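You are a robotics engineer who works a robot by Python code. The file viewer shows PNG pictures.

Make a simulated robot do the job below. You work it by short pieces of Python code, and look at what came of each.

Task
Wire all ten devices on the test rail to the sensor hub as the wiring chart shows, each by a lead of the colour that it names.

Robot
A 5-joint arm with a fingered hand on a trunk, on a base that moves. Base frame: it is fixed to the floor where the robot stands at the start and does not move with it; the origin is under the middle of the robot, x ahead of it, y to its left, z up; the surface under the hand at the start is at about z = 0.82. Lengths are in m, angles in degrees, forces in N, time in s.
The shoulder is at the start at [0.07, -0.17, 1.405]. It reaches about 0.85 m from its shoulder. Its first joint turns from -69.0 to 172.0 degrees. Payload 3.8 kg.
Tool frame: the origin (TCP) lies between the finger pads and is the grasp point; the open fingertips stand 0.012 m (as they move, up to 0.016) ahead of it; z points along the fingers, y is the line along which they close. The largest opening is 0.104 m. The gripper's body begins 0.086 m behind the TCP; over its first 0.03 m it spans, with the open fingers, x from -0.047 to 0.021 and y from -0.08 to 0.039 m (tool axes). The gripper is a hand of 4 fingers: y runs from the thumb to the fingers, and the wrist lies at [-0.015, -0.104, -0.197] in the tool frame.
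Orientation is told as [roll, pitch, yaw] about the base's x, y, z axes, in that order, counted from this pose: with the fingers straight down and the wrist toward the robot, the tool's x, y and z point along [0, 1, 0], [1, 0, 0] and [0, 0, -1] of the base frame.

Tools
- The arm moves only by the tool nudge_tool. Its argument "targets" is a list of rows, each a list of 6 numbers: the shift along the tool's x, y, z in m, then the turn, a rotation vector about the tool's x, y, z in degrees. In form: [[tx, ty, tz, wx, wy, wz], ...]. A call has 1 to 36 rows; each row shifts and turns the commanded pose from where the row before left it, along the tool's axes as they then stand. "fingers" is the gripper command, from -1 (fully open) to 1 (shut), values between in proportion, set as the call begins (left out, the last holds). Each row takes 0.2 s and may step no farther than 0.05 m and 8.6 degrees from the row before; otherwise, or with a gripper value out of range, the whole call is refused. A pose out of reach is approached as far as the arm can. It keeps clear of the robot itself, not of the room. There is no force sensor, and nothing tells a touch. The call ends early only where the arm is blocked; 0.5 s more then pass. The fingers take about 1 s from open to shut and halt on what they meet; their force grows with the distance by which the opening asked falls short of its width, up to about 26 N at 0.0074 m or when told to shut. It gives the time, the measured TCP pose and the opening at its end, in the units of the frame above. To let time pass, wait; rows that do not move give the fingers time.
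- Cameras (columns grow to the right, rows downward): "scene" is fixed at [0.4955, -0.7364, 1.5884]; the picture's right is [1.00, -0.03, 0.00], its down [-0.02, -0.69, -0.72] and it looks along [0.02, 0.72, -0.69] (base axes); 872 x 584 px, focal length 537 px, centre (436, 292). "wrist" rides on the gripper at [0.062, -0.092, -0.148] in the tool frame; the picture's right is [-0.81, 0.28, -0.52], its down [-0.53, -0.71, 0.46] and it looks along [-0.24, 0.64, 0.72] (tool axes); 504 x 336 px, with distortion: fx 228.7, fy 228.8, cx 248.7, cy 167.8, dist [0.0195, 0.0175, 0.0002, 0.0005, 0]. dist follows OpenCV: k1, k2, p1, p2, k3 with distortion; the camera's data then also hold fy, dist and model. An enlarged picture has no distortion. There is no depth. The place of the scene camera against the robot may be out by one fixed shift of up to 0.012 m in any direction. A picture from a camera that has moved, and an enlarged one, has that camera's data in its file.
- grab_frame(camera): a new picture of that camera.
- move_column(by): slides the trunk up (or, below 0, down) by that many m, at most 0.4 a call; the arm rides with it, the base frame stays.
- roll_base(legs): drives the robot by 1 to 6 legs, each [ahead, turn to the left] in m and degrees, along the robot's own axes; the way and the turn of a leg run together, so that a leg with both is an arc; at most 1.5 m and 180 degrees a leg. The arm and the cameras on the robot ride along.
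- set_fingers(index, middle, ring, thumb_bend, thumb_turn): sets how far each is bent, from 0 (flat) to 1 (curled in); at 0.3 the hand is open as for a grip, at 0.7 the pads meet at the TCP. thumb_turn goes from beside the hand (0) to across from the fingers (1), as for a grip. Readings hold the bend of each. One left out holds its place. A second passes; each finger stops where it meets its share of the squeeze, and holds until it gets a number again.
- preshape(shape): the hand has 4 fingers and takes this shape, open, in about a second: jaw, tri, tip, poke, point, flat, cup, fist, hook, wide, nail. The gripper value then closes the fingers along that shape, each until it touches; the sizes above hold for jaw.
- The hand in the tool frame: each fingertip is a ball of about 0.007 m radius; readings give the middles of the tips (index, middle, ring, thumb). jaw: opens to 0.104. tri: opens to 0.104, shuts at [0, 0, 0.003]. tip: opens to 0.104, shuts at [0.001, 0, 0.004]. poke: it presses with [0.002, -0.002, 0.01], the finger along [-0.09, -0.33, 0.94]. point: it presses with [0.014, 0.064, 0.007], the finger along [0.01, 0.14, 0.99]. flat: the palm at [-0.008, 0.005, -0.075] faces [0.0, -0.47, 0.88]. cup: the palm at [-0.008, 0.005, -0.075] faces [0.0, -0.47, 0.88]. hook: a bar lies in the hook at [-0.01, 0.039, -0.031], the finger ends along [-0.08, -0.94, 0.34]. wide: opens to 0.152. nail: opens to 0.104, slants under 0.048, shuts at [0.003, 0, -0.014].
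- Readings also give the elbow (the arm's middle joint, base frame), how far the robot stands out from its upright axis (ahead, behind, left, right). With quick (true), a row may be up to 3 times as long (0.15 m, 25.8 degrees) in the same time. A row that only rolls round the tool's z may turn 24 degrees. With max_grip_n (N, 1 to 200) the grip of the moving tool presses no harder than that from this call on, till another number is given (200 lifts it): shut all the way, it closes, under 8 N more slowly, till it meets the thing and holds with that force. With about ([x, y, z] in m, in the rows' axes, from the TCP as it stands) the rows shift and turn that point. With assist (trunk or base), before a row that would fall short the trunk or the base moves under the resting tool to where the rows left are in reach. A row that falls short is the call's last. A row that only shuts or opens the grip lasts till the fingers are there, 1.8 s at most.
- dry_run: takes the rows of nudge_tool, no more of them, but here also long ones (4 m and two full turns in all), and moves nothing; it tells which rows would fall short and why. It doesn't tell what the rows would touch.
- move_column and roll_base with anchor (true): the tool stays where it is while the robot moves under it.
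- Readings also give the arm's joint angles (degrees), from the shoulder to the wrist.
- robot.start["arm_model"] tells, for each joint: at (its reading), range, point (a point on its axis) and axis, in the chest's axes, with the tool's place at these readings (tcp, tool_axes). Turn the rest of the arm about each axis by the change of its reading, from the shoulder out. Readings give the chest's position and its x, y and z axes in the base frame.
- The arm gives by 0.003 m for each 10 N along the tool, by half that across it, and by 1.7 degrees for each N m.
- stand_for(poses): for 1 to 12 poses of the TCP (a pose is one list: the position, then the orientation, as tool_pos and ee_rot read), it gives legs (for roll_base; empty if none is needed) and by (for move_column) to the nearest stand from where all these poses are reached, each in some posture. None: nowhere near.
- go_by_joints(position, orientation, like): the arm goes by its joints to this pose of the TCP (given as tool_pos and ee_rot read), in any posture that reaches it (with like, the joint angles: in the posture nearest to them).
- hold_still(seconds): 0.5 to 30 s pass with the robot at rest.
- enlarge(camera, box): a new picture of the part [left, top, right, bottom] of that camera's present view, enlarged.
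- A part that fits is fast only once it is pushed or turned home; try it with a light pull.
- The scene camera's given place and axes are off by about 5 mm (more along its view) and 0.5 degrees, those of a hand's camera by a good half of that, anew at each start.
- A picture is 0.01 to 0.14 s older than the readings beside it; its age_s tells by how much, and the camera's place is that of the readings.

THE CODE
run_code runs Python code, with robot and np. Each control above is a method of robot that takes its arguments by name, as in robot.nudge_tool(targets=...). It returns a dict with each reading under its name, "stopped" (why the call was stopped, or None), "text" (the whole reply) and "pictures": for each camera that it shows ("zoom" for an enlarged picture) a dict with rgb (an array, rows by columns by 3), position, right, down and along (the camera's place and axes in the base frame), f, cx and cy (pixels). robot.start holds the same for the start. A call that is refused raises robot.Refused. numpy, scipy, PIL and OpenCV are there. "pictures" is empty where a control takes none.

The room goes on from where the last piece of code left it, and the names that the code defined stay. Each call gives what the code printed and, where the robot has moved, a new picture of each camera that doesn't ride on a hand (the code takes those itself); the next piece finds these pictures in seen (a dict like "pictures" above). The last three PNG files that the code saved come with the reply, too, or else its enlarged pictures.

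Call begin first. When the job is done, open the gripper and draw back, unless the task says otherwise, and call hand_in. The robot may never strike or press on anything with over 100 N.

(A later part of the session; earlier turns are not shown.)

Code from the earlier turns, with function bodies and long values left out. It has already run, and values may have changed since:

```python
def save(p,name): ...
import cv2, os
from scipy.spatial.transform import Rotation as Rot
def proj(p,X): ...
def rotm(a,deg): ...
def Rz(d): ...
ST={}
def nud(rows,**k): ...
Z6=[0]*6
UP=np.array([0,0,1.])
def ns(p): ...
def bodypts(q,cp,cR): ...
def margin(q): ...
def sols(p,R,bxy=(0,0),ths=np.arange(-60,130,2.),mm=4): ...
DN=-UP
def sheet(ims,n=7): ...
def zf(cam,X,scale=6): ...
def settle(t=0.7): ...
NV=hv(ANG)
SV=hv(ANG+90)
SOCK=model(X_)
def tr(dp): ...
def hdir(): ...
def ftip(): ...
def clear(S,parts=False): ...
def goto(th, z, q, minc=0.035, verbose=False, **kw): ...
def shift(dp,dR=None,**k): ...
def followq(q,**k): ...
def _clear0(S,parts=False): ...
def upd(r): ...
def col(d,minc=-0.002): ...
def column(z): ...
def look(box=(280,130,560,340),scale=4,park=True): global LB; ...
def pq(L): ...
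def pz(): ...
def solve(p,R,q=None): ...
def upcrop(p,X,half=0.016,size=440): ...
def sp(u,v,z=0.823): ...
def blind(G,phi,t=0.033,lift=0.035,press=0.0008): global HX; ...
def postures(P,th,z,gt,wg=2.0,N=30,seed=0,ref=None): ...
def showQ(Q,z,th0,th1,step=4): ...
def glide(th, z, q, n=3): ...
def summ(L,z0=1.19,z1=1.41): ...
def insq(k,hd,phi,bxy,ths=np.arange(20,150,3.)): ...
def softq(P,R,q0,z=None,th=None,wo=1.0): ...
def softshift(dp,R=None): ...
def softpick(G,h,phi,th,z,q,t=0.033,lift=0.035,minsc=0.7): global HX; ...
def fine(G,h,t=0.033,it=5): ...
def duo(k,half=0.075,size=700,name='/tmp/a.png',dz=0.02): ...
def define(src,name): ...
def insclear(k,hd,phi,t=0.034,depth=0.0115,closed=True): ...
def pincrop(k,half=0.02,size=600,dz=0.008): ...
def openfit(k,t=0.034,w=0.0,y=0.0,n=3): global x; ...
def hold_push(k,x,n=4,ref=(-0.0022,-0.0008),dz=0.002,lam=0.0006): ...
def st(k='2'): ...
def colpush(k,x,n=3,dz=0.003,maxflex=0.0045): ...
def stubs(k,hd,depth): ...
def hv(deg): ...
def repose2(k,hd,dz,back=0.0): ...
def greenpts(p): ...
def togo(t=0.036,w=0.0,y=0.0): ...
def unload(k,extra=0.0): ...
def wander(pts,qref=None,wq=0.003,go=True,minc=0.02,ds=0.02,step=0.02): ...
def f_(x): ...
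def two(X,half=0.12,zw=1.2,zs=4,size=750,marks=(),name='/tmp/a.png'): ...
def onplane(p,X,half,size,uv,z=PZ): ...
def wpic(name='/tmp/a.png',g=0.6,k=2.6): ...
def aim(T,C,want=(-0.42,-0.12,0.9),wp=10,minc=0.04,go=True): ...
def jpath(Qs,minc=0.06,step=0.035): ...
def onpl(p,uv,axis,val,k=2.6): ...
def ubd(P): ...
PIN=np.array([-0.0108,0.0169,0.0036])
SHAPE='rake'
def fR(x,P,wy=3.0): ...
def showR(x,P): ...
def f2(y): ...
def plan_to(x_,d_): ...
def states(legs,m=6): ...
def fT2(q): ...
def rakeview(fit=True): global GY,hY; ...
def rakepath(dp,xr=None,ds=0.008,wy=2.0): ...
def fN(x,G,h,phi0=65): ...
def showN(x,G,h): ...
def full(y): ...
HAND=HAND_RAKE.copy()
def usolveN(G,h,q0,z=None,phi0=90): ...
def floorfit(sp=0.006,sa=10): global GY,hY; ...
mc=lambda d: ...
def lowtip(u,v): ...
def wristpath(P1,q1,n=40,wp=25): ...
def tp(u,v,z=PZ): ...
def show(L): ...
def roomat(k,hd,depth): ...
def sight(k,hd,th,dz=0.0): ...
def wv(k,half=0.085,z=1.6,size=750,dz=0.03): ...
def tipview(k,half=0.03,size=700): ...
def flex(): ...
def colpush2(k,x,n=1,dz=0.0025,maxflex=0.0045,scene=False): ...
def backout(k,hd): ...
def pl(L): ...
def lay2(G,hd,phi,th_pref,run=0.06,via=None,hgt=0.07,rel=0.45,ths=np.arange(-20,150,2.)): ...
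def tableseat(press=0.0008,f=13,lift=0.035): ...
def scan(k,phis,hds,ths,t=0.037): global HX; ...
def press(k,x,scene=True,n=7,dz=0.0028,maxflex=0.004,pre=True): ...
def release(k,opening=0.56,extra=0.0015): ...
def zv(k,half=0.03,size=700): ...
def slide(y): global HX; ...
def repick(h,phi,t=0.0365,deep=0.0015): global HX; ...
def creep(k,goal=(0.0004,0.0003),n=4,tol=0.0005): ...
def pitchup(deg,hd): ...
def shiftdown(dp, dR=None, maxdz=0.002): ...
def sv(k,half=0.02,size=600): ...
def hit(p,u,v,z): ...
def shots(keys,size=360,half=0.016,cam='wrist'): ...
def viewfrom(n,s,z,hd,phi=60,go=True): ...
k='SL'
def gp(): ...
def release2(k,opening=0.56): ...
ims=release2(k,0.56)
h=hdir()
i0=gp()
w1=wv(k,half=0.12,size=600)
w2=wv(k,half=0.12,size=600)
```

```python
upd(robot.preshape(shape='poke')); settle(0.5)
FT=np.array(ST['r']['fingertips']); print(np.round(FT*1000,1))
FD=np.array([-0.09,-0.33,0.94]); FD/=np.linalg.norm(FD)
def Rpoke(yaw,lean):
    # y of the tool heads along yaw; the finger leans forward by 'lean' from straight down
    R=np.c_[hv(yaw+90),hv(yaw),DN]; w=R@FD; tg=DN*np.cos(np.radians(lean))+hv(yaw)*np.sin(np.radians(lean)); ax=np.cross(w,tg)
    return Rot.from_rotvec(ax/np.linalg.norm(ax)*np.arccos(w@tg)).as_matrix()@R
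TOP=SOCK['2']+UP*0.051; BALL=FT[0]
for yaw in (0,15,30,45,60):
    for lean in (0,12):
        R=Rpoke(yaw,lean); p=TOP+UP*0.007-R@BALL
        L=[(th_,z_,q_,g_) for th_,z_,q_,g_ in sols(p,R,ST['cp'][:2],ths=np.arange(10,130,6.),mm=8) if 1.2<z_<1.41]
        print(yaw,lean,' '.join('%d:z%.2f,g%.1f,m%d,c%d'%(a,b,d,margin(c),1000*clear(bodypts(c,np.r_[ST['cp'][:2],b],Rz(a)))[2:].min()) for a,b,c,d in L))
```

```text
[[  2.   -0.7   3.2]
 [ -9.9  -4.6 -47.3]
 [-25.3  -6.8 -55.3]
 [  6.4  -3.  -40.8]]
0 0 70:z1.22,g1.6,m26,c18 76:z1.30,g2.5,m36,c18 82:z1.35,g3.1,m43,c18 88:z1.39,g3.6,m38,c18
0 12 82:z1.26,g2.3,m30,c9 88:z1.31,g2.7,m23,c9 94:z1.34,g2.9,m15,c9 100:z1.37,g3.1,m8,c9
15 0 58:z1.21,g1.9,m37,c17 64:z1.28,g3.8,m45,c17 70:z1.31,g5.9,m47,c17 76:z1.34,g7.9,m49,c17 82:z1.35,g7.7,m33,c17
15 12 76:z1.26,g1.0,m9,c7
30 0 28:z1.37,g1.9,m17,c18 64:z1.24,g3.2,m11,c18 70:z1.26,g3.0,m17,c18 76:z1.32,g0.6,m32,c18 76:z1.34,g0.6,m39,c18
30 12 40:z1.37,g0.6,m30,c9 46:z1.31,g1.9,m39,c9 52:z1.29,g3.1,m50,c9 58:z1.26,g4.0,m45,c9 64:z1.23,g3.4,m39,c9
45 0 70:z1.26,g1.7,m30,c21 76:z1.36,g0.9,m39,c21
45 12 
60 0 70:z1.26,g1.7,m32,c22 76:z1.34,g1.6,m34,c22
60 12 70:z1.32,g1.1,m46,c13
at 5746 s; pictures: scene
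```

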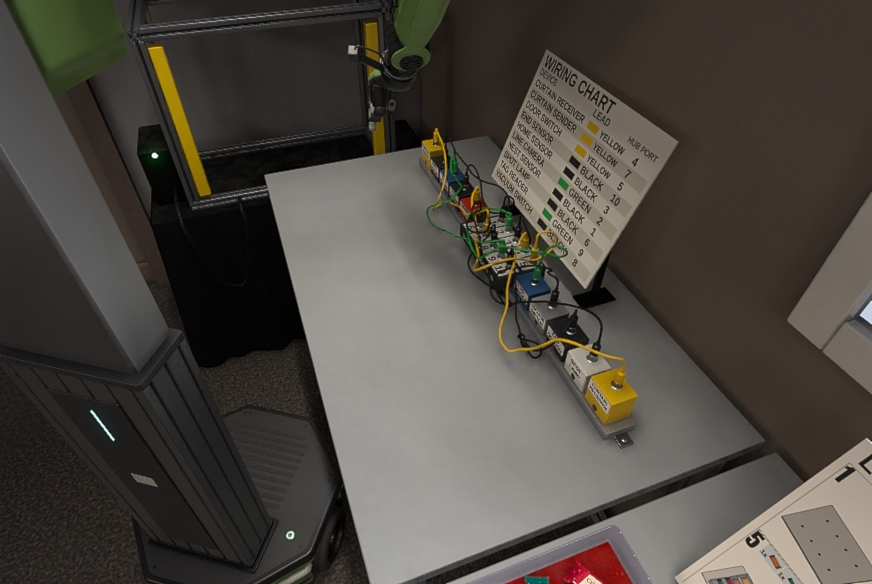

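```python
k='2'; R=Rpoke(8,0); p=TOP+UP*0.007-R@BALL
L=[(th_,z_,q_,g_) for th_,z_,q_,g_ in sols(p,R,ST['cp'][:2],ths=np.arange(60,84,2.),mm=8) if 1.24<z_<1.36]; pq(L)
th_,z_,q_,g_=min(L,key=lambda o:abs(o[1]-1.29))
goto(th_,min(z_+0.17,1.48),q_,minc=0.03); q_,z_=solve(p,R,q_)
if np.abs(q_-ST['q']).max()>0.5: followq(q_,minc=0.01)
column(z_+0.06); settle(0.5)
def ballnow(): return ST['p']+ST['R']@np.array(ST['r']['fingertips'])[0]
def bview(cam,ctr,half=0.035,size=700,scale=4.5):
    p=zf(cam,ctr,scale if cam=='wrist' else 6); im=np.clip(255*(p['rgb']/255.)**0.65,0,255).astype(np.uint8)
    u,v=proj(p,ctr); r=half*p['f']/((ctr-p['position'])@p['along']); s=size/(2*r); M=np.array([[s,0,size/2-s*u],[0,s,size/2-s*v]])
    im=cv2.warpAffine(im,M,(size,size),flags=cv2.INTER_CUBIC); f=lambda X:tuple(np.round(M@np.r_[proj(p,X),1]).astype(int).tolist())
    B=ballnow(); cv2.circle(im,f(B),int(0.007*p['f']/((B-p['position'])@p['along'])*s),(255,0,0),1)
    for z in np.arange(0,0.09,0.003): cv2.circle(im,f(SOCK[k]+UP*z),1,(0,255,255),-1)
    cv2.circle(im,f(SOCK[k]+UP*0.05),4,(255,0,255),1); return im
print(np.round(ns(ballnow()-TOP)*1000,1))
save(np.hstack([bview('scene',TOP+UP*0.03,0.06),bview('wrist',TOP+UP*0.03,0.06,scale=2.2)]),'/tmp/b.png')
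```

```text
th 68 z 1.259 [  5.  49. 102. -77.  71.] m 38 g 2.6
  th 70 z 1.279 [  0.  52. 100. -74.  77.] m 41 g 3.0
  th 72 z 1.296 [ -4.  54.  99. -72.  82.] m 43 g 3.4
  th 74 z 1.311 [ -8.  56.  98. -69.  87.] m 45 g 3.6
  th 76 z 1.324 [-12.  58.  96. -68.  92.] m 47 g 3.9
  th 78 z 1.336 [-17.  60.  95. -66.  98.] m 49 g 4.1
  th 80 z 1.347 [-21.  62.  94. -64. 103.] m 45 g 4.3
  th 82 z 1.357 [-25.  64.  92. -63. 108.] m 41 g 4.4
[-0.6 -1.3 66.5]
at 5754 s; pictures: scene, b.png
```

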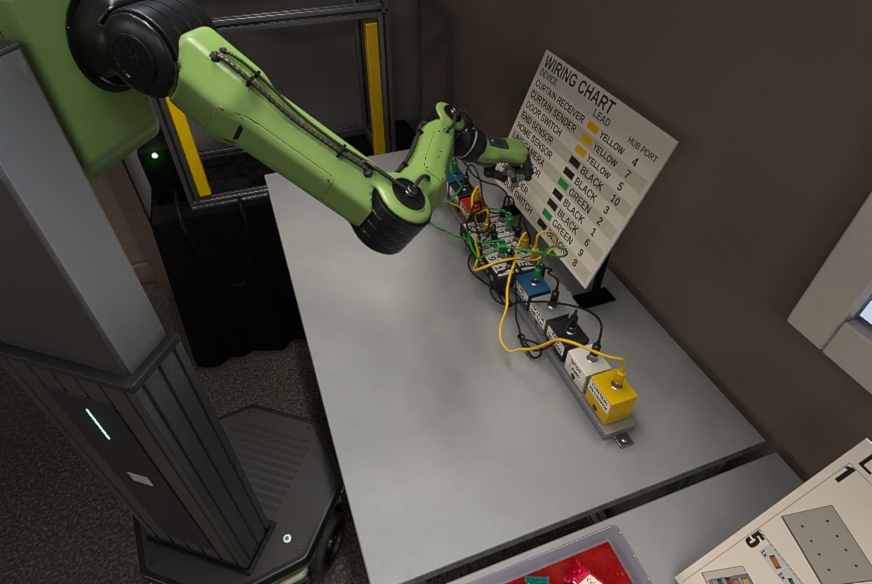

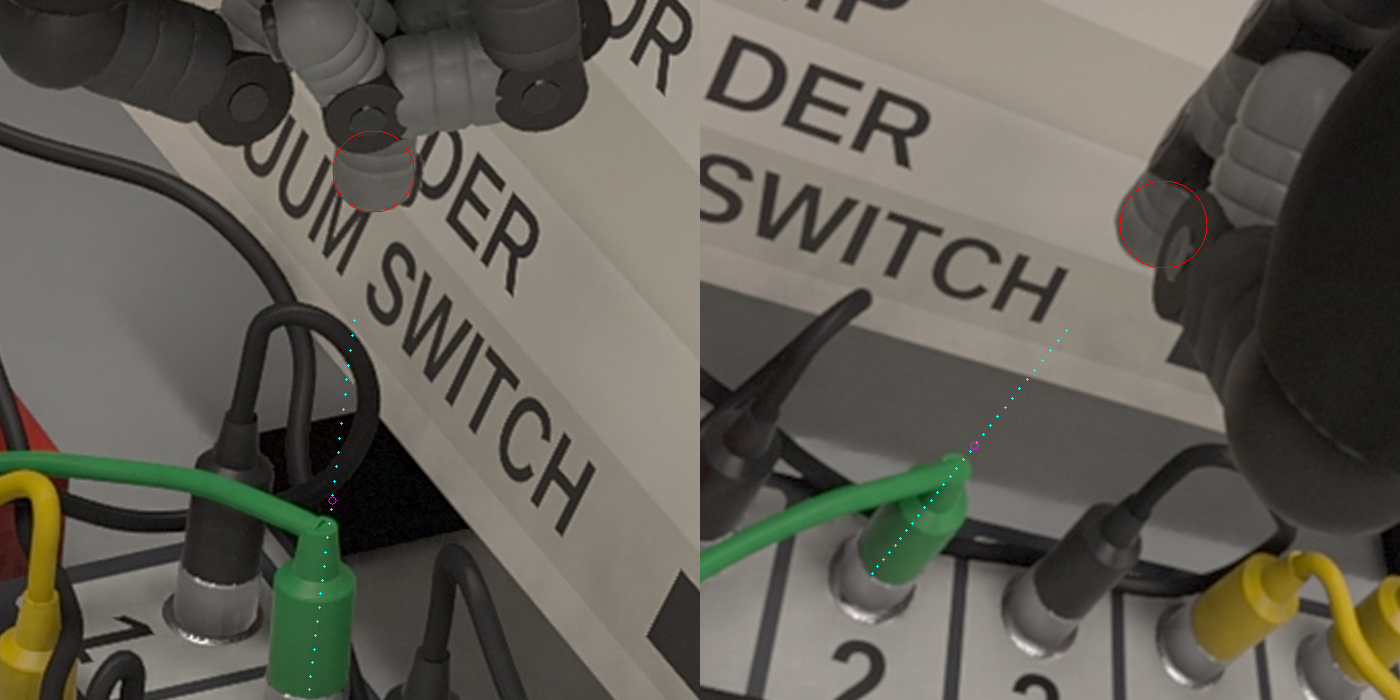

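```python
TOP=SOCK['2']+UP*0.0445-NV*0.001+SV*0.0002
col(TOP[2]+0.007+0.02-ballnow()[2]); settle(0.5); print(np.round(ns(ballnow()-TOP)*1000,1),flex())
for i in range(3):
    e=(TOP-ballnow())*[1,1,0]
    if np.linalg.norm(e)<0.0006: break
    tr(e*0.9); settle(0.5); print(np.round(ns(ballnow()-TOP)*1000,1))
col(TOP[2]+0.007+0.005-ballnow()[2]); settle(0.5); print(np.round(ns(ballnow()-TOP)*1000,1),flex())
save(np.hstack([bview('scene',TOP,0.045),bview('wrist',TOP,0.045,scale=2.6)]),'/tmp/b.png')
```

```text
[ 1.   1.  27.5] 0.00016616251527560102
[-0.4 -1.3 27.7]
[-0.3 -0.3 27.6]
[ 0.5 -1.6 12.6] 0.0002112233637222238
at 5760 s; pictures: scene, b.png
```

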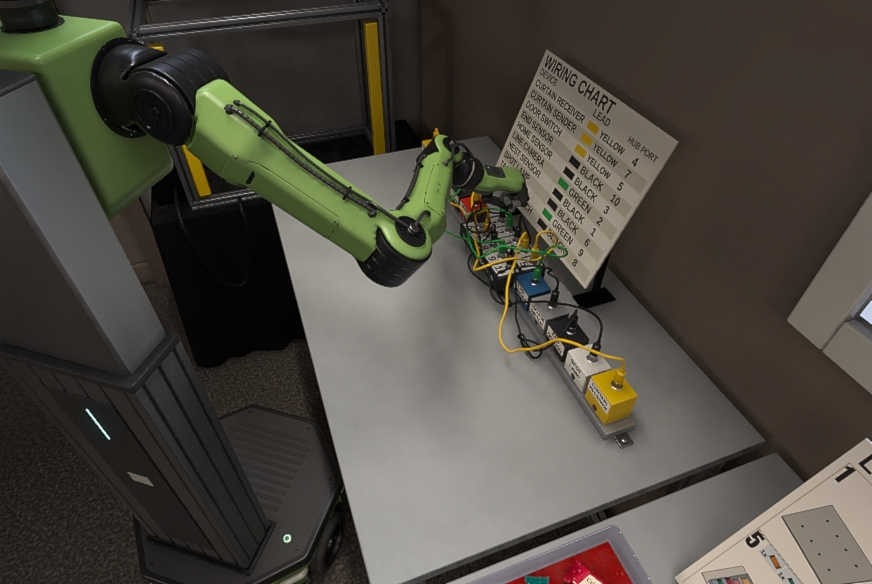

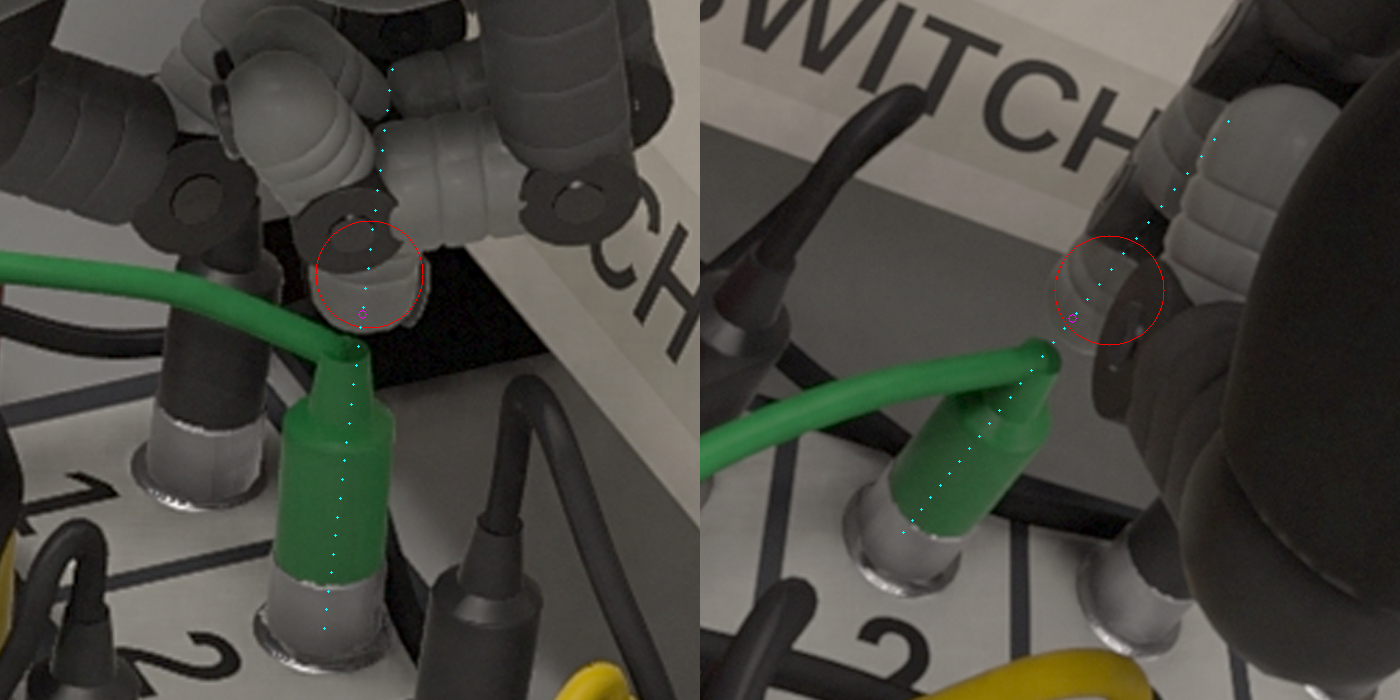

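```python
TOP=SOCK['2']+UP*0.0445-NV*0.002+SV*0.0002
for i in range(4):
    e=(TOP-ballnow())*[1,1,0]
    if np.linalg.norm(e)<0.0006: break
    tr(e*0.85); settle(0.5); print(np.round(ns(ballnow()-TOP)*1000,1))
def foot(size=350): return upcrop(zf('scene',SOCK[k],6),SOCK[k]+UP*0.006,half=0.016,size=size)
ims=[foot()]; i0=bview('scene',TOP,0.04,size=600)
for i in range(9):
    col(-0.002); settle(0.5); e=ns(ballnow()-TOP)*1000; print(np.round(e,1),'flex %.4f'%flex(),ftip()[:3]); ims.append(foot())
    if flex()>0.0021 or np.linalg.norm(e[:2])>3.5 or e[2]<2: break
save(sheet(ims,5),'/tmp/c.png'); save(np.hstack([i0,bview('scene',TOP,0.04,size=600),bview('wrist',TOP,0.04,scale=2.6,size=600)]),'/tmp/b.png')
```

```text
[-0.2 -0.2 12. ]
[-0.9 -0.2  9.7] flex 0.0003 [ 2.  -0.7  3.2]
[-0.8  0.4  8.2] flex 0.0003 [ 2.  -0.7  3.2]
[1.1 1.8 8. ] flex 0.0002 [ 3.  -0.1  2.2]
[1.3 0.5 6.3] flex 0.0002 [2.2 1.5 2.7]
[-3.2  0.7  4.7] flex 0.0003 [ 2.5 -3.1  0.9]
[-5.   5.3  1.3] flex 0.0005 [ 4.4 -6.5  1.3]
at 5768 s; pictures: scene, c.png, b.png
```

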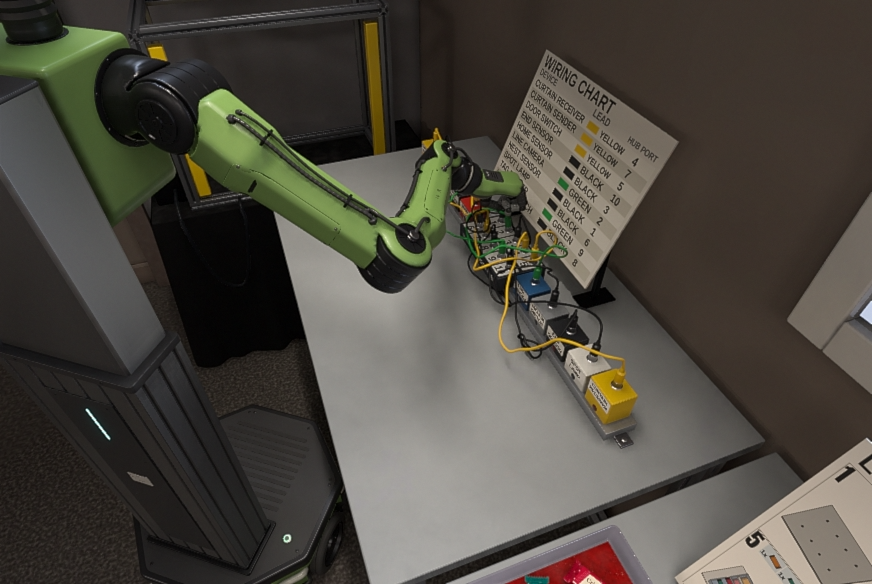

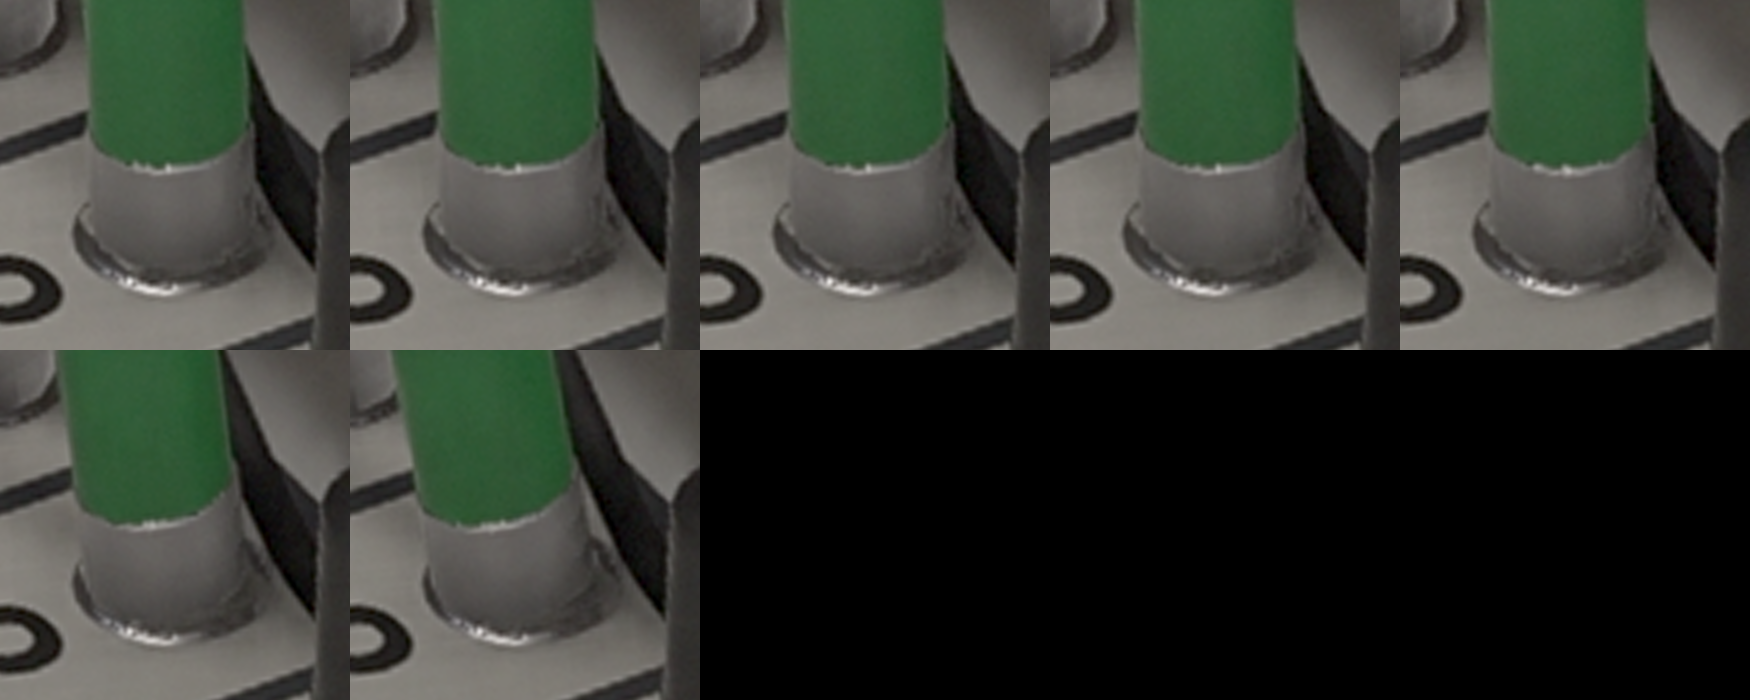

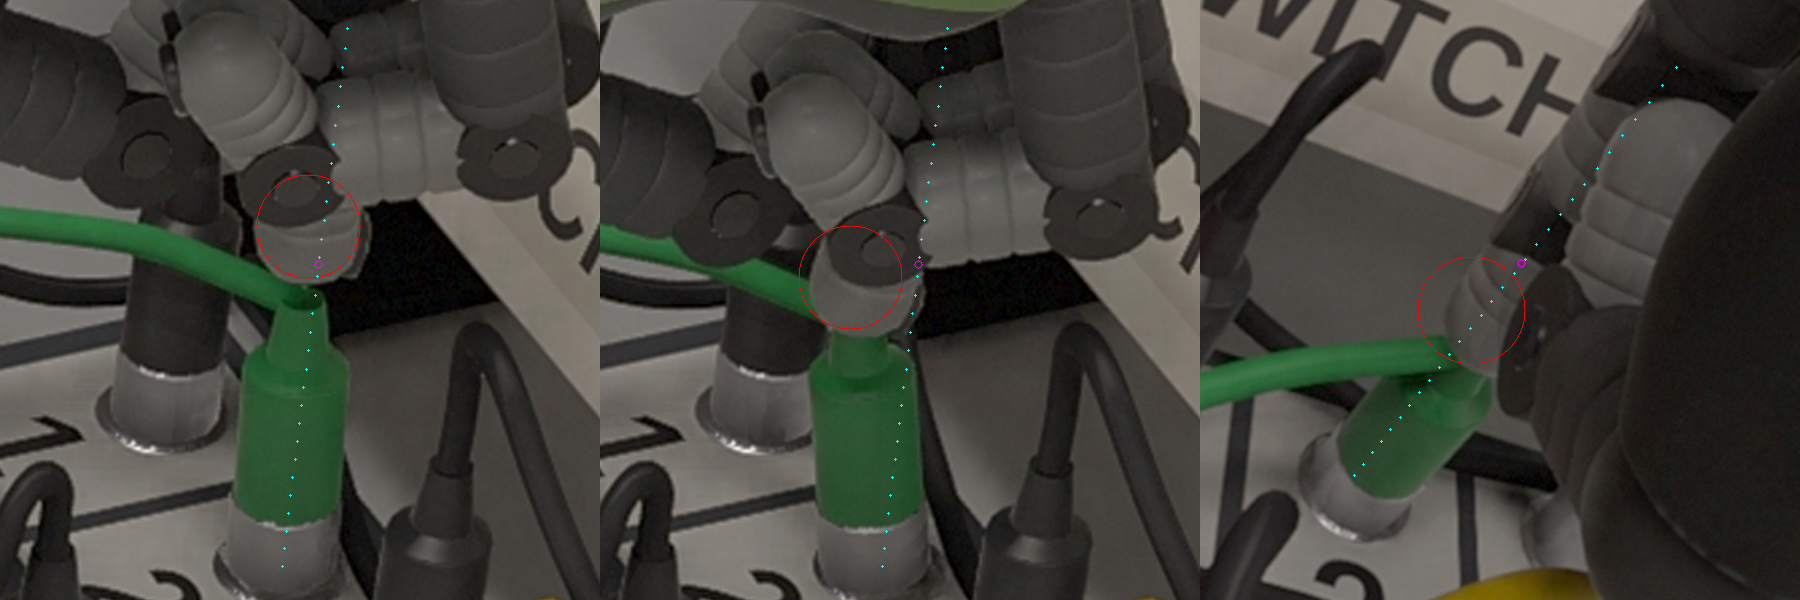

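```python
ims=[foot()]
for i in range(4):
    col(0.003); settle(0.5); e=ns(ballnow()-TOP)*1000; print(np.round(e,1),'flex %.4f'%flex(),ftip()[:3]); ims.append(foot())
save(sheet(ims,5),'/tmp/c.png'); save(np.hstack([bview('scene',TOP-UP*0.015,0.04,size=700),bview('wrist',TOP-UP*0.015,0.04,scale=2.6,size=700)]),'/tmp/b.png')
print({kk:v for kk,v in ST['r'].items() if kk not in('pictures','text')})
```

```text
[-6.5  3.1  5.5] flex 0.0003 [ 3.  -7.   0.2]
[-2.7  0.4  7.9] flex 0.0002 [ 2.2 -2.   1.7]
[ 1.2  0.1 10.1] flex 0.0003 [2.  0.9 2.9]
[ 0.1 -0.2 12.4] flex 0.0002 [2.  0.9 2.9]
{'stopped': None, 'time': 5773.1, 'tool_pos': [0.6796, 0.2103, 0.9321], 'ee_rot': [5.5, -19.2, 6.8], 'opening': 0.0, 'shape': 'poke', 'bend': [0.71, 0.93, 0.95, 1.0, 1.0], 'fingertips': [[0.002, 0.0009, 0.0029], [-0.0099, -0.0046, -0.0473], [-0.0253, -0.0068, -0.0553], [0.0064, -0.003, -0.0408]], 'joint angles': [-3.8, 54.0, 0.0, 99.7, 0.0, -72.6, 81.9], 'elbow': [0.449, -0.118, 1.0898], 'trunk travel left (down, up)': [-0.745, 0.195], 'robot x, y, heading': [-0.0001, -0.0592, 71.8], 'stands out': [0.487, 0.272, 0.309, 0.602], 'chest position': [-0.0, -0.061, 1.2915], 'chest axes': [[0.3105, 0.9506, 0.0], [-0.9506, 0.3105, 0.0002], [0.0002, -0.0001, 1.0]]}
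at 5773 s; pictures: scene, c.png, b.png
```

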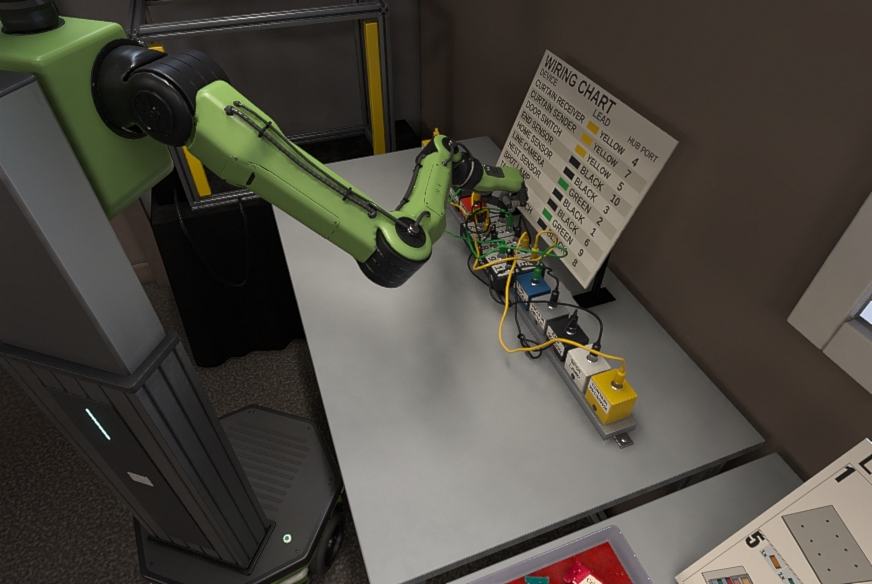

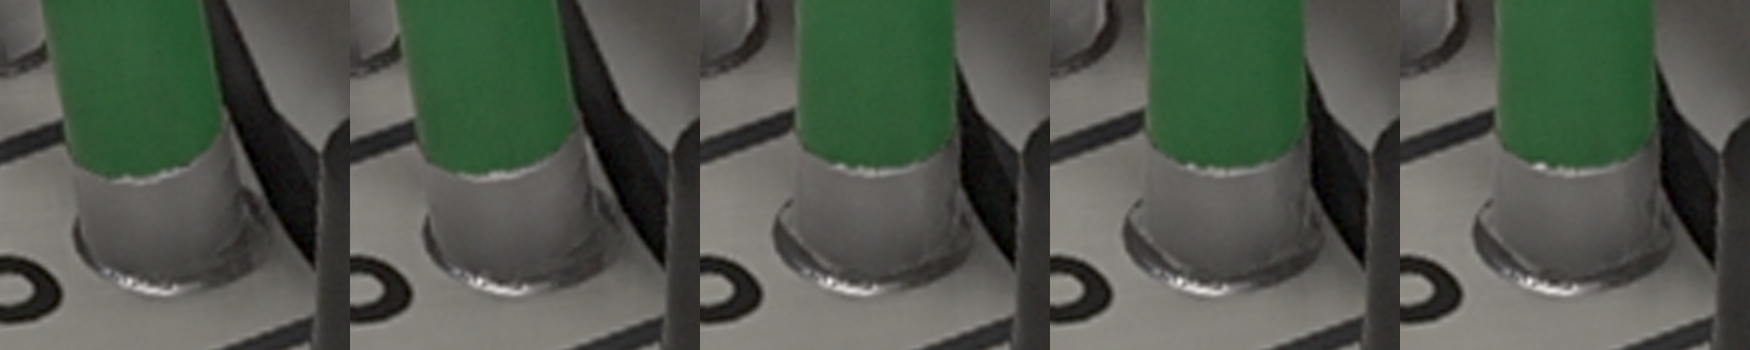

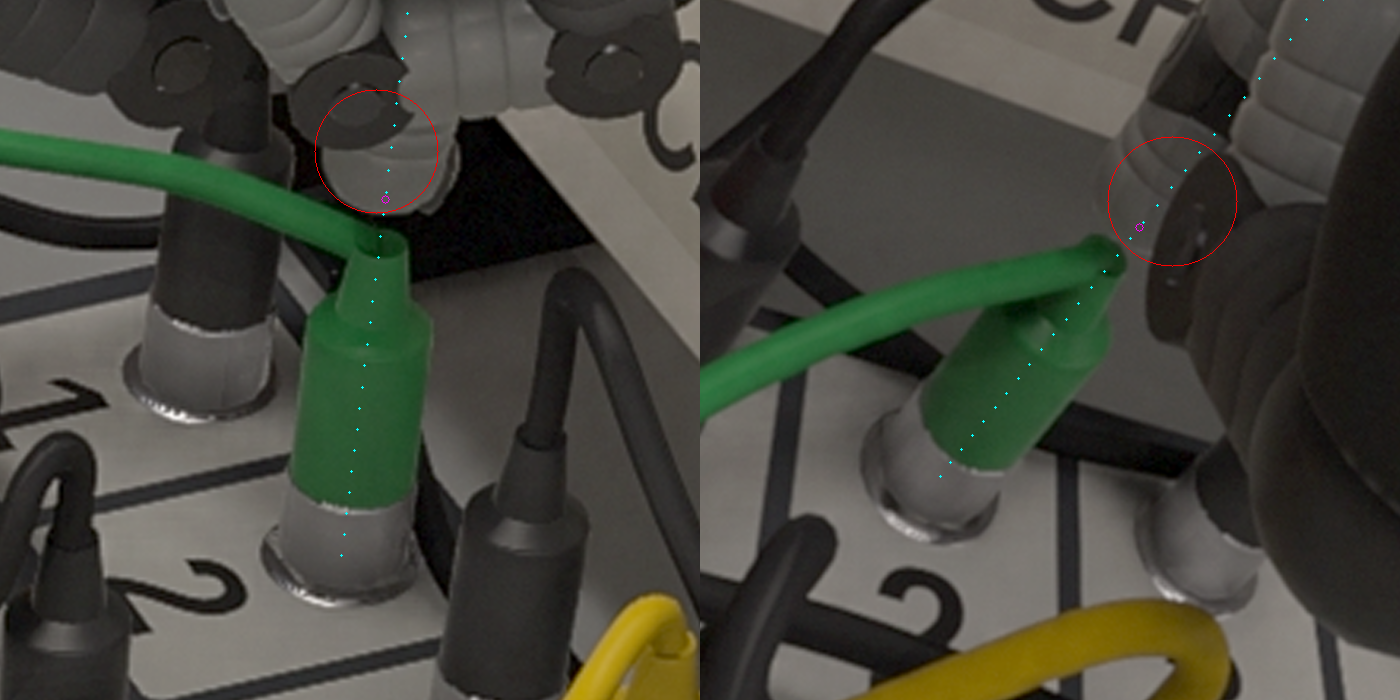

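```python
col(0.09); upd(robot.preshape(shape='nail')); nud([Z6]*5,fingers=0.6); settle(0.5); print(ftip(),SHAPE)
def Rdown(yaw,fw,side=0):
    R=np.c_[hv(yaw+90),hv(yaw),DN]
    return rotm(hv(yaw),side)@rotm(hv(yaw+90),-fw)@R
def room2(p,R):
    S=np.c_[p+HAND[:,:3]@R.T,HAND[:,3]]; out={}
    for j in ('1','3','6','7','8','9'):
        X=SOCK[j]; d=np.linalg.norm(S[:,:2]-X[:2],axis=1)
        c1=np.hypot(np.maximum(d-0.0075,0),np.maximum(S[:,2]-X[2]-0.033,0))-S[:,3]
        c2=np.hypot(d,np.maximum(S[:,2]-X[2]-0.07,0))-S[:,3]-0.003
        out[j]=int(1000*min(c1.min(),c2.min()))
    out['board']=int(1000*_clear0(S,True)[2].min()); return out
for hgt in (0.039,0.027):
    for yaw in (33,43,53,63):
        for fw in (0,10):
            R=Rdown(yaw,fw); p=SOCK['2']+UP*hgt-R@PIN
            L=[(th_,z_,q_,g_) for th_,z_,q_,g_ in sols(p,R,ST['cp'][:2],ths=np.arange(10,130,6.),mm=8) if 1.2<z_<1.41]
            print(hgt,yaw,fw,np.round(ns(R[:,2])[:2],2),room2(p,R),' '.join('%d:z%.2f,g%.1f,m%d'%(a,b,d,margin(c)) for a,b,c,d in L))
```

```text
[  2.9  18.3 -13.9   1.2 -18.  -14.8] nail
0.039 33 0 [0. 0.] {'1': 23, '3': 2, '6': 33, '7': 1, '8': 14, '9': 50, 'board': 3} 
0.039 33 10 [0.17 0.04] {'1': 24, '3': 2, '6': 30, '7': -2, '8': 10, '9': 48, 'board': 7} 88:z1.36,g1.8,m16
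0.039 43 0 [0. 0.] {'1': 20, '3': 3, '6': 39, '7': 7, '8': 9, '9': 44, 'board': 4} 100:z1.41,g2.5,m10
0.039 43 10 [0.16 0.07] {'1': 21, '3': 0, '6': 37, '7': 5, '8': 3, '9': 40, 'board': 8} 64:z1.22,g2.3,m10 70:z1.25,g2.5,m11 76:z1.28,g2.5,m14 82:z1.33,g2.1,m18 88:z1.39,g1.4,m27
0.039 53 0 [0. 0.] {'1': 17, '3': 6, '6': 45, '7': 14, '8': 7, '9': 38, 'board': 7} 88:z1.35,g2.6,m9 94:z1.38,g2.6,m11
0.039 53 10 [0.14 0.1 ] {'1': 18, '3': 0, '6': 45, '7': 12, '8': 0, '9': 33, 'board': 11} 70:z1.24,g2.2,m18 76:z1.28,g2.2,m19 82:z1.33,g2.0,m22 88:z1.39,g1.8,m28
0.039 63 0 [0. 0.] {'1': 14, '3': 10, '6': 51, '7': 22, '8': 8, '9': 35, 'board': 8} 70:z1.24,g2.1,m10 76:z1.28,g2.3,m10 82:z1.32,g2.5,m10 88:z1.35,g2.6,m11 94:z1.38,g2.6,m13 100:z1.40,g2.8,m16
0.039 63 10 [0.12 0.12] {'1': 14, '3': 3, '6': 51, '7': 19, '8': 2, '9': 29, 'board': 13} 70:z1.23,g2.0,m21 76:z1.28,g2.1,m22 82:z1.33,g2.1,m23 88:z1.38,g2.1,m27 124:z1.35,g2.0,m9
0.027 33 0 [0. 0.] {'1': 22, '3': -1, '6': 28, '7': 0, '8': 13, '9': 50, 'board': -1} 
0.027 33 10 [0.17 0.04] {'1': 22, '3': 0, '6': 27, '7': -7, '8': 10, '9': 43, 'board': 3} 88:z1.35,g1.8,m16
0.027 43 0 [0. 0.] {'1': 19, '3': 0, '6': 35, '7': 5, '8': 8, '9': 43, 'board': 0} 100:z1.40,g2.5,m10
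0.027 43 10 [0.16 0.07] {'1': 19, '3': -3, '6': 35, '7': 0, '8': 3, '9': 40, 'board': 4} 64:z1.21,g2.3,m10 70:z1.24,g2.5,m11 76:z1.27,g2.5,m14 82:z1.31,g2.1,m18 88:z1.38,g1.4,m27
0.027 53 0 [0. 0.] {'1': 16, '3': 3, '6': 41, '7': 10, '8': 6, '9': 38, 'board': 3} 88:z1.34,g2.6,m9 94:z1.37,g2.6,m11 100:z1.40,g2.6,m14
0.027 53 10 [0.14 0.1 ] {'1': 16, '3': -2, '6': 43, '7': 7, '8': 0, '9': 33, 'board': 7} 70:z1.22,g2.2,m18 76:z1.27,g2.2,m19 82:z1.32,g2.0,m22 88:z1.38,g1.8,m28
0.027 63 0 [0. 0.] {'1': 11, '3': 8, '6': 48, '7': 16, '8': 7, '9': 34, 'board': 4} 70:z1.23,g2.1,m10 76:z1.27,g2.3,m10 82:z1.30,g2.5,m10 88:z1.34,g2.6,m11 94:z1.37,g2.7,m13 100:z1.39,g2.8,m16
0.027 63 10 [0.12 0.12] {'1': 12, '3': 1, '6': 51, '7': 15, '8': 0, '9': 29, 'board': 9} 70:z1.21,g2.0,m21 76:z1.27,g2.1,m22 82:z1.32,g2.1,m23 88:z1.37,g2.1,m27 118:z1.40,g4.7,m8 124:z1.34,g2.1,m9
at 5779 s; pictures: scene
```

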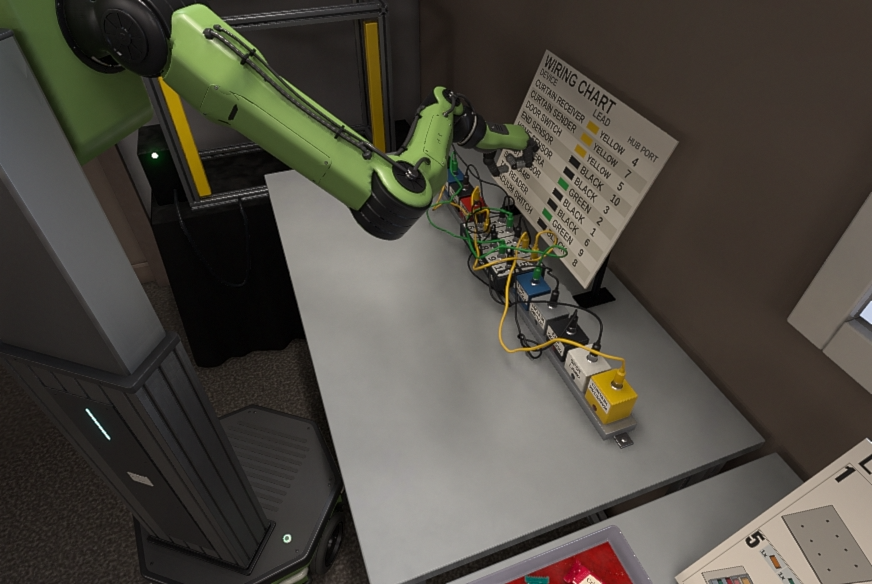

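```python
k='2'; R=Rdown(63,4); GR=SOCK['2']+UP*0.027; p=GR-R@PIN
L=[(th_,z_,q_,g_) for th_,z_,q_,g_ in sols(p,R,ST['cp'][:2],ths=np.arange(70,92,2.),mm=8) if 1.24<z_<1.33]; pq(L)
th_,z_,q_,g_=min(L,key=lambda o:abs(o[1]-1.285))
goto(th_,min(z_+0.17,1.48),q_,minc=0.03); q_,z_=solve(p,R,q_)
if np.abs(q_-ST['q']).max()>0.5: followq(q_,minc=0.01)
column(z_+0.035); settle(0.5)
def tips(): F=np.array(ST['r']['fingertips']); return ST['p']+F[[0,3]]@ST['R'].T
def pview(cam,ctr,half=0.035,size=700,scale=2.6):
    p=zf(cam,ctr,scale if cam=='wrist' else 6); im=np.clip(255*(p['rgb']/255.)**0.65,0,255).astype(np.uint8)
    u,v=proj(p,ctr); r=half*p['f']/((ctr-p['position'])@p['along']); s=size/(2*r); M=np.array([[s,0,size/2-s*u],[0,s,size/2-s*v]])
    im=cv2.warpAffine(im,M,(size,size),flags=cv2.INTER_CUBIC); f=lambda X:tuple(np.round(M@np.r_[proj(p,X),1]).astype(int).tolist())
    for B in tips(): cv2.circle(im,f(B),int(0.007*p['f']/((B-p['position'])@p['along'])*s),(255,0,0),1)
    cv2.circle(im,f(tips().mean(0)),3,(255,0,0),-1)
    for z in np.arange(0,0.09,0.003): cv2.circle(im,f(SOCK[k]+UP*z),1,(0,255,255),-1)
    return im
print(np.round(ns(tips().mean(0)-GR)*1000,1),flex())
save(np.hstack([pview('scene',GR+UP*0.025,0.06),pview('wrist',GR+UP*0.025,0.06,scale=2.2)]),'/tmp/b.png')
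```

```text
th 74 z 1.253 [-51. 103.  80.   3. 111.] m 14 g 2.2
  th 76 z 1.267 [-51.  99.  79.   3. 109.] m 14 g 2.3
  th 78 z 1.280 [-51.  96.  77.   3. 107.] m 15 g 2.3
  th 80 z 1.294 [-51.  92.  76.   3. 105.] m 15 g 2.3
  th 82 z 1.307 [-50.  89.  74.   4. 103.] m 15 g 2.4
  th 84 z 1.320 [-50.  85.  71.   5. 101.] m 16 g 2.4
[ 0.3 -2.  34.2] 0.00021012964780060188
at 5788 s; pictures: scene, b.png
```

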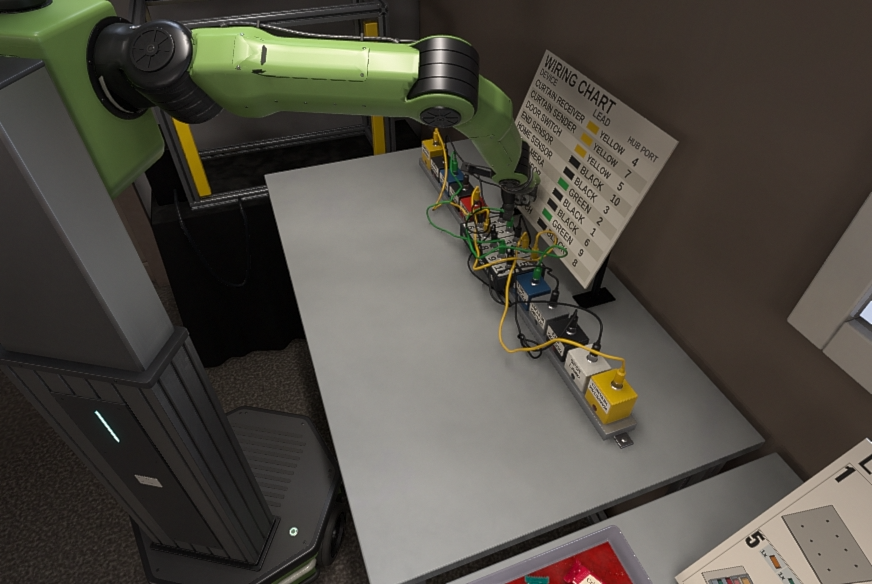

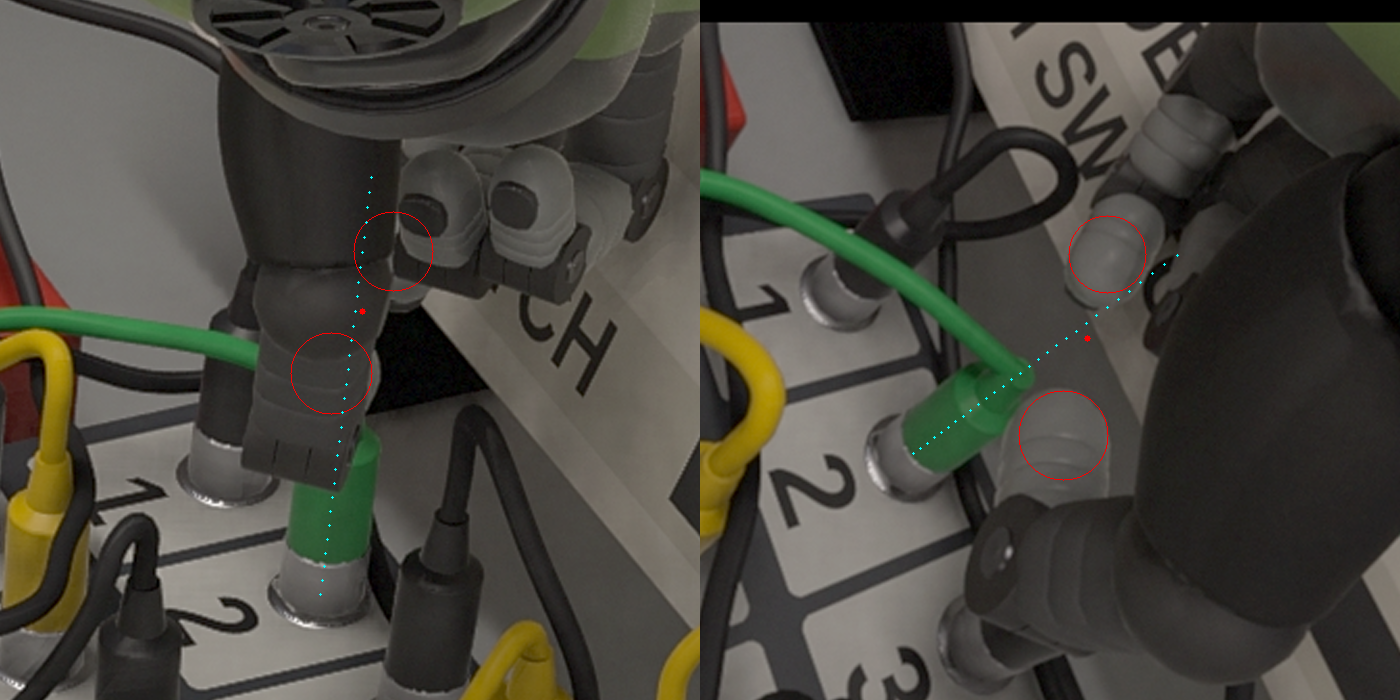

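```python
def centre(G,n=4,tol=0.0007):
    for i in range(n):
        e=(G-tips().mean(0))*[1,1,0]
        if np.linalg.norm(e)<tol: break
        tr(e*0.85); settle(0.5)
    print(np.round(ns(tips().mean(0)-G)*1000,1),'flex %.4f'%flex(),ftip())
GR=SOCK['2']+UP*0.027+SV*0.0003
centre(GR)
for d in (-0.012,-0.008):
    col(d); settle(0.5); centre(GR)
a=np.hstack([pview('scene',GR,0.045,600),pview('wrist',GR,0.045,600)])
col(float(GR[2]-tips().mean(0)[2])*0.55); settle(0.5); print(flex()); col(float(GR[2]-tips().mean(0)[2])); settle(0.5); centre(GR,n=2)
save(np.vstack([a,np.hstack([pview('scene',GR,0.045,600),pview('wrist',GR,0.045,600)])]),'/tmp/b.png')
```

```text
[ 0.5  0.1 35.4] flex 0.0003 [  2.9  18.3 -13.9   1.2 -18.  -14.8]
[-0.2  0.2 23.5] flex 0.0003 [  1.7  18.1 -13.6   1.2 -18.  -14.8]
[ 0.2  2.  18.1] flex 0.0028 [  2.9  18.  -12.8   1.2 -18.  -14.8]
0.004645776857946403
[-4.   1.2  3.4] flex 0.0091 [  2.   18.4 -13.3   1.2 -18.  -14.8]
at 5805 s; pictures: scene, b.png
```

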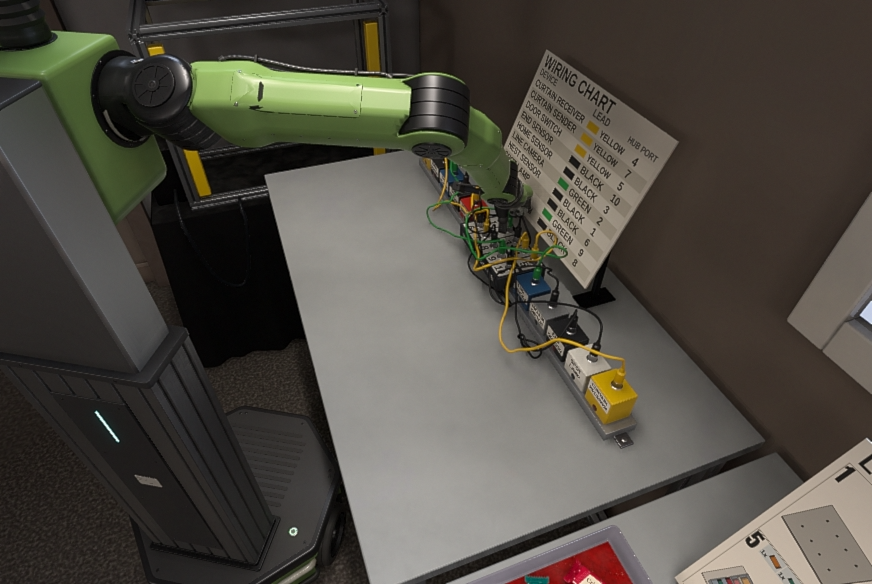

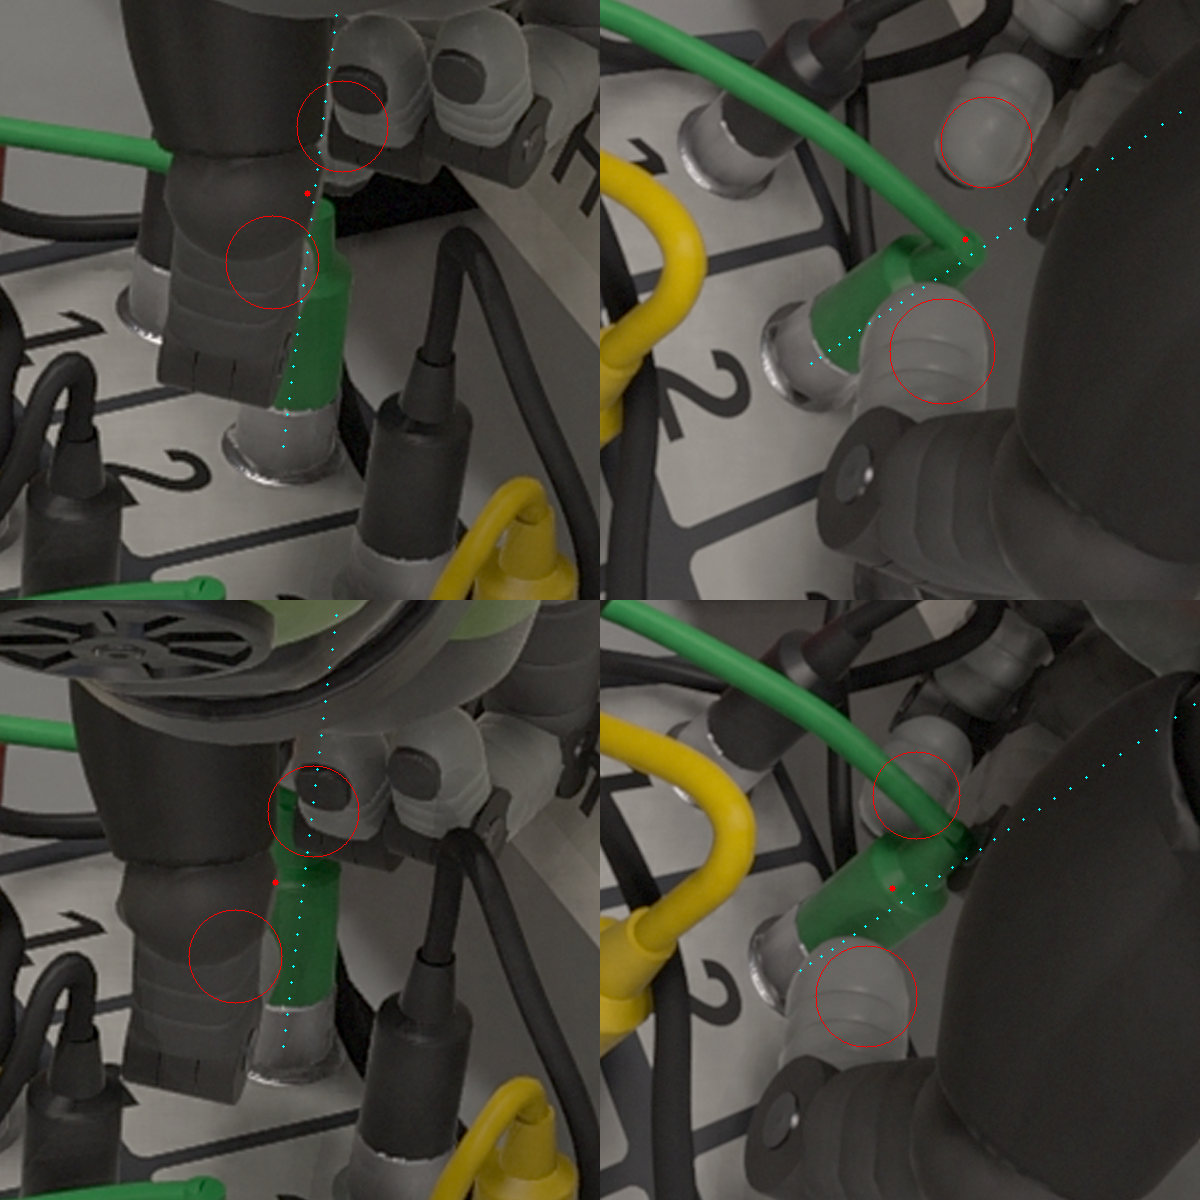

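```python
print(ST['cR'][:2,2], np.round(ns(np.r_[ST['cR'][:2,2],0]),4))
for i in range(5):
    upd(robot.move_column(by=0.008)); settle(0.5); print(np.round(ns(tips().mean(0)-GR)*1000,1),'flex %.4f'%flex(),np.round(ns(np.r_[ST['cR'][:2,2],0]),4)[:2],ftip())
    if flex()<0.0005: break
look((470,130,590,260),8,park=False); wpic('/tmp/b.png')
```

```text
[-0.0084 -0.0035] [-0.0091 -0.0006  0.    ]
[-6.4 -0.6  4.5] flex 0.0053 [-0.0053 -0.    ] [  2.   18.4 -13.3   1.2 -18.  -14.8]
[-4.4 -1.7 11.7] flex 0.0037 [-0.0037  0.0002] [  2.6  17.3 -13.6   1.2 -18.  -14.8]
[-0.9 -2.1 20.6] flex 0.0022 [-0.0022  0.    ] [  3.3  18.2 -13.3   1.2 -18.  -14.8]
[ 0.4 -3.7 27.6] flex 0.0010 [-0.001  -0.0001] [  3.3  18.2 -13.3   1.2 -18.  -14.8]
[ 3.3 -5.1 35. ] flex 0.0003 [ 0.0003 -0.0001] [  3.3  18.2 -13.3   1.2 -18.  -14.8]
at 5812 s; pictures: scene, a.png, b.png
```

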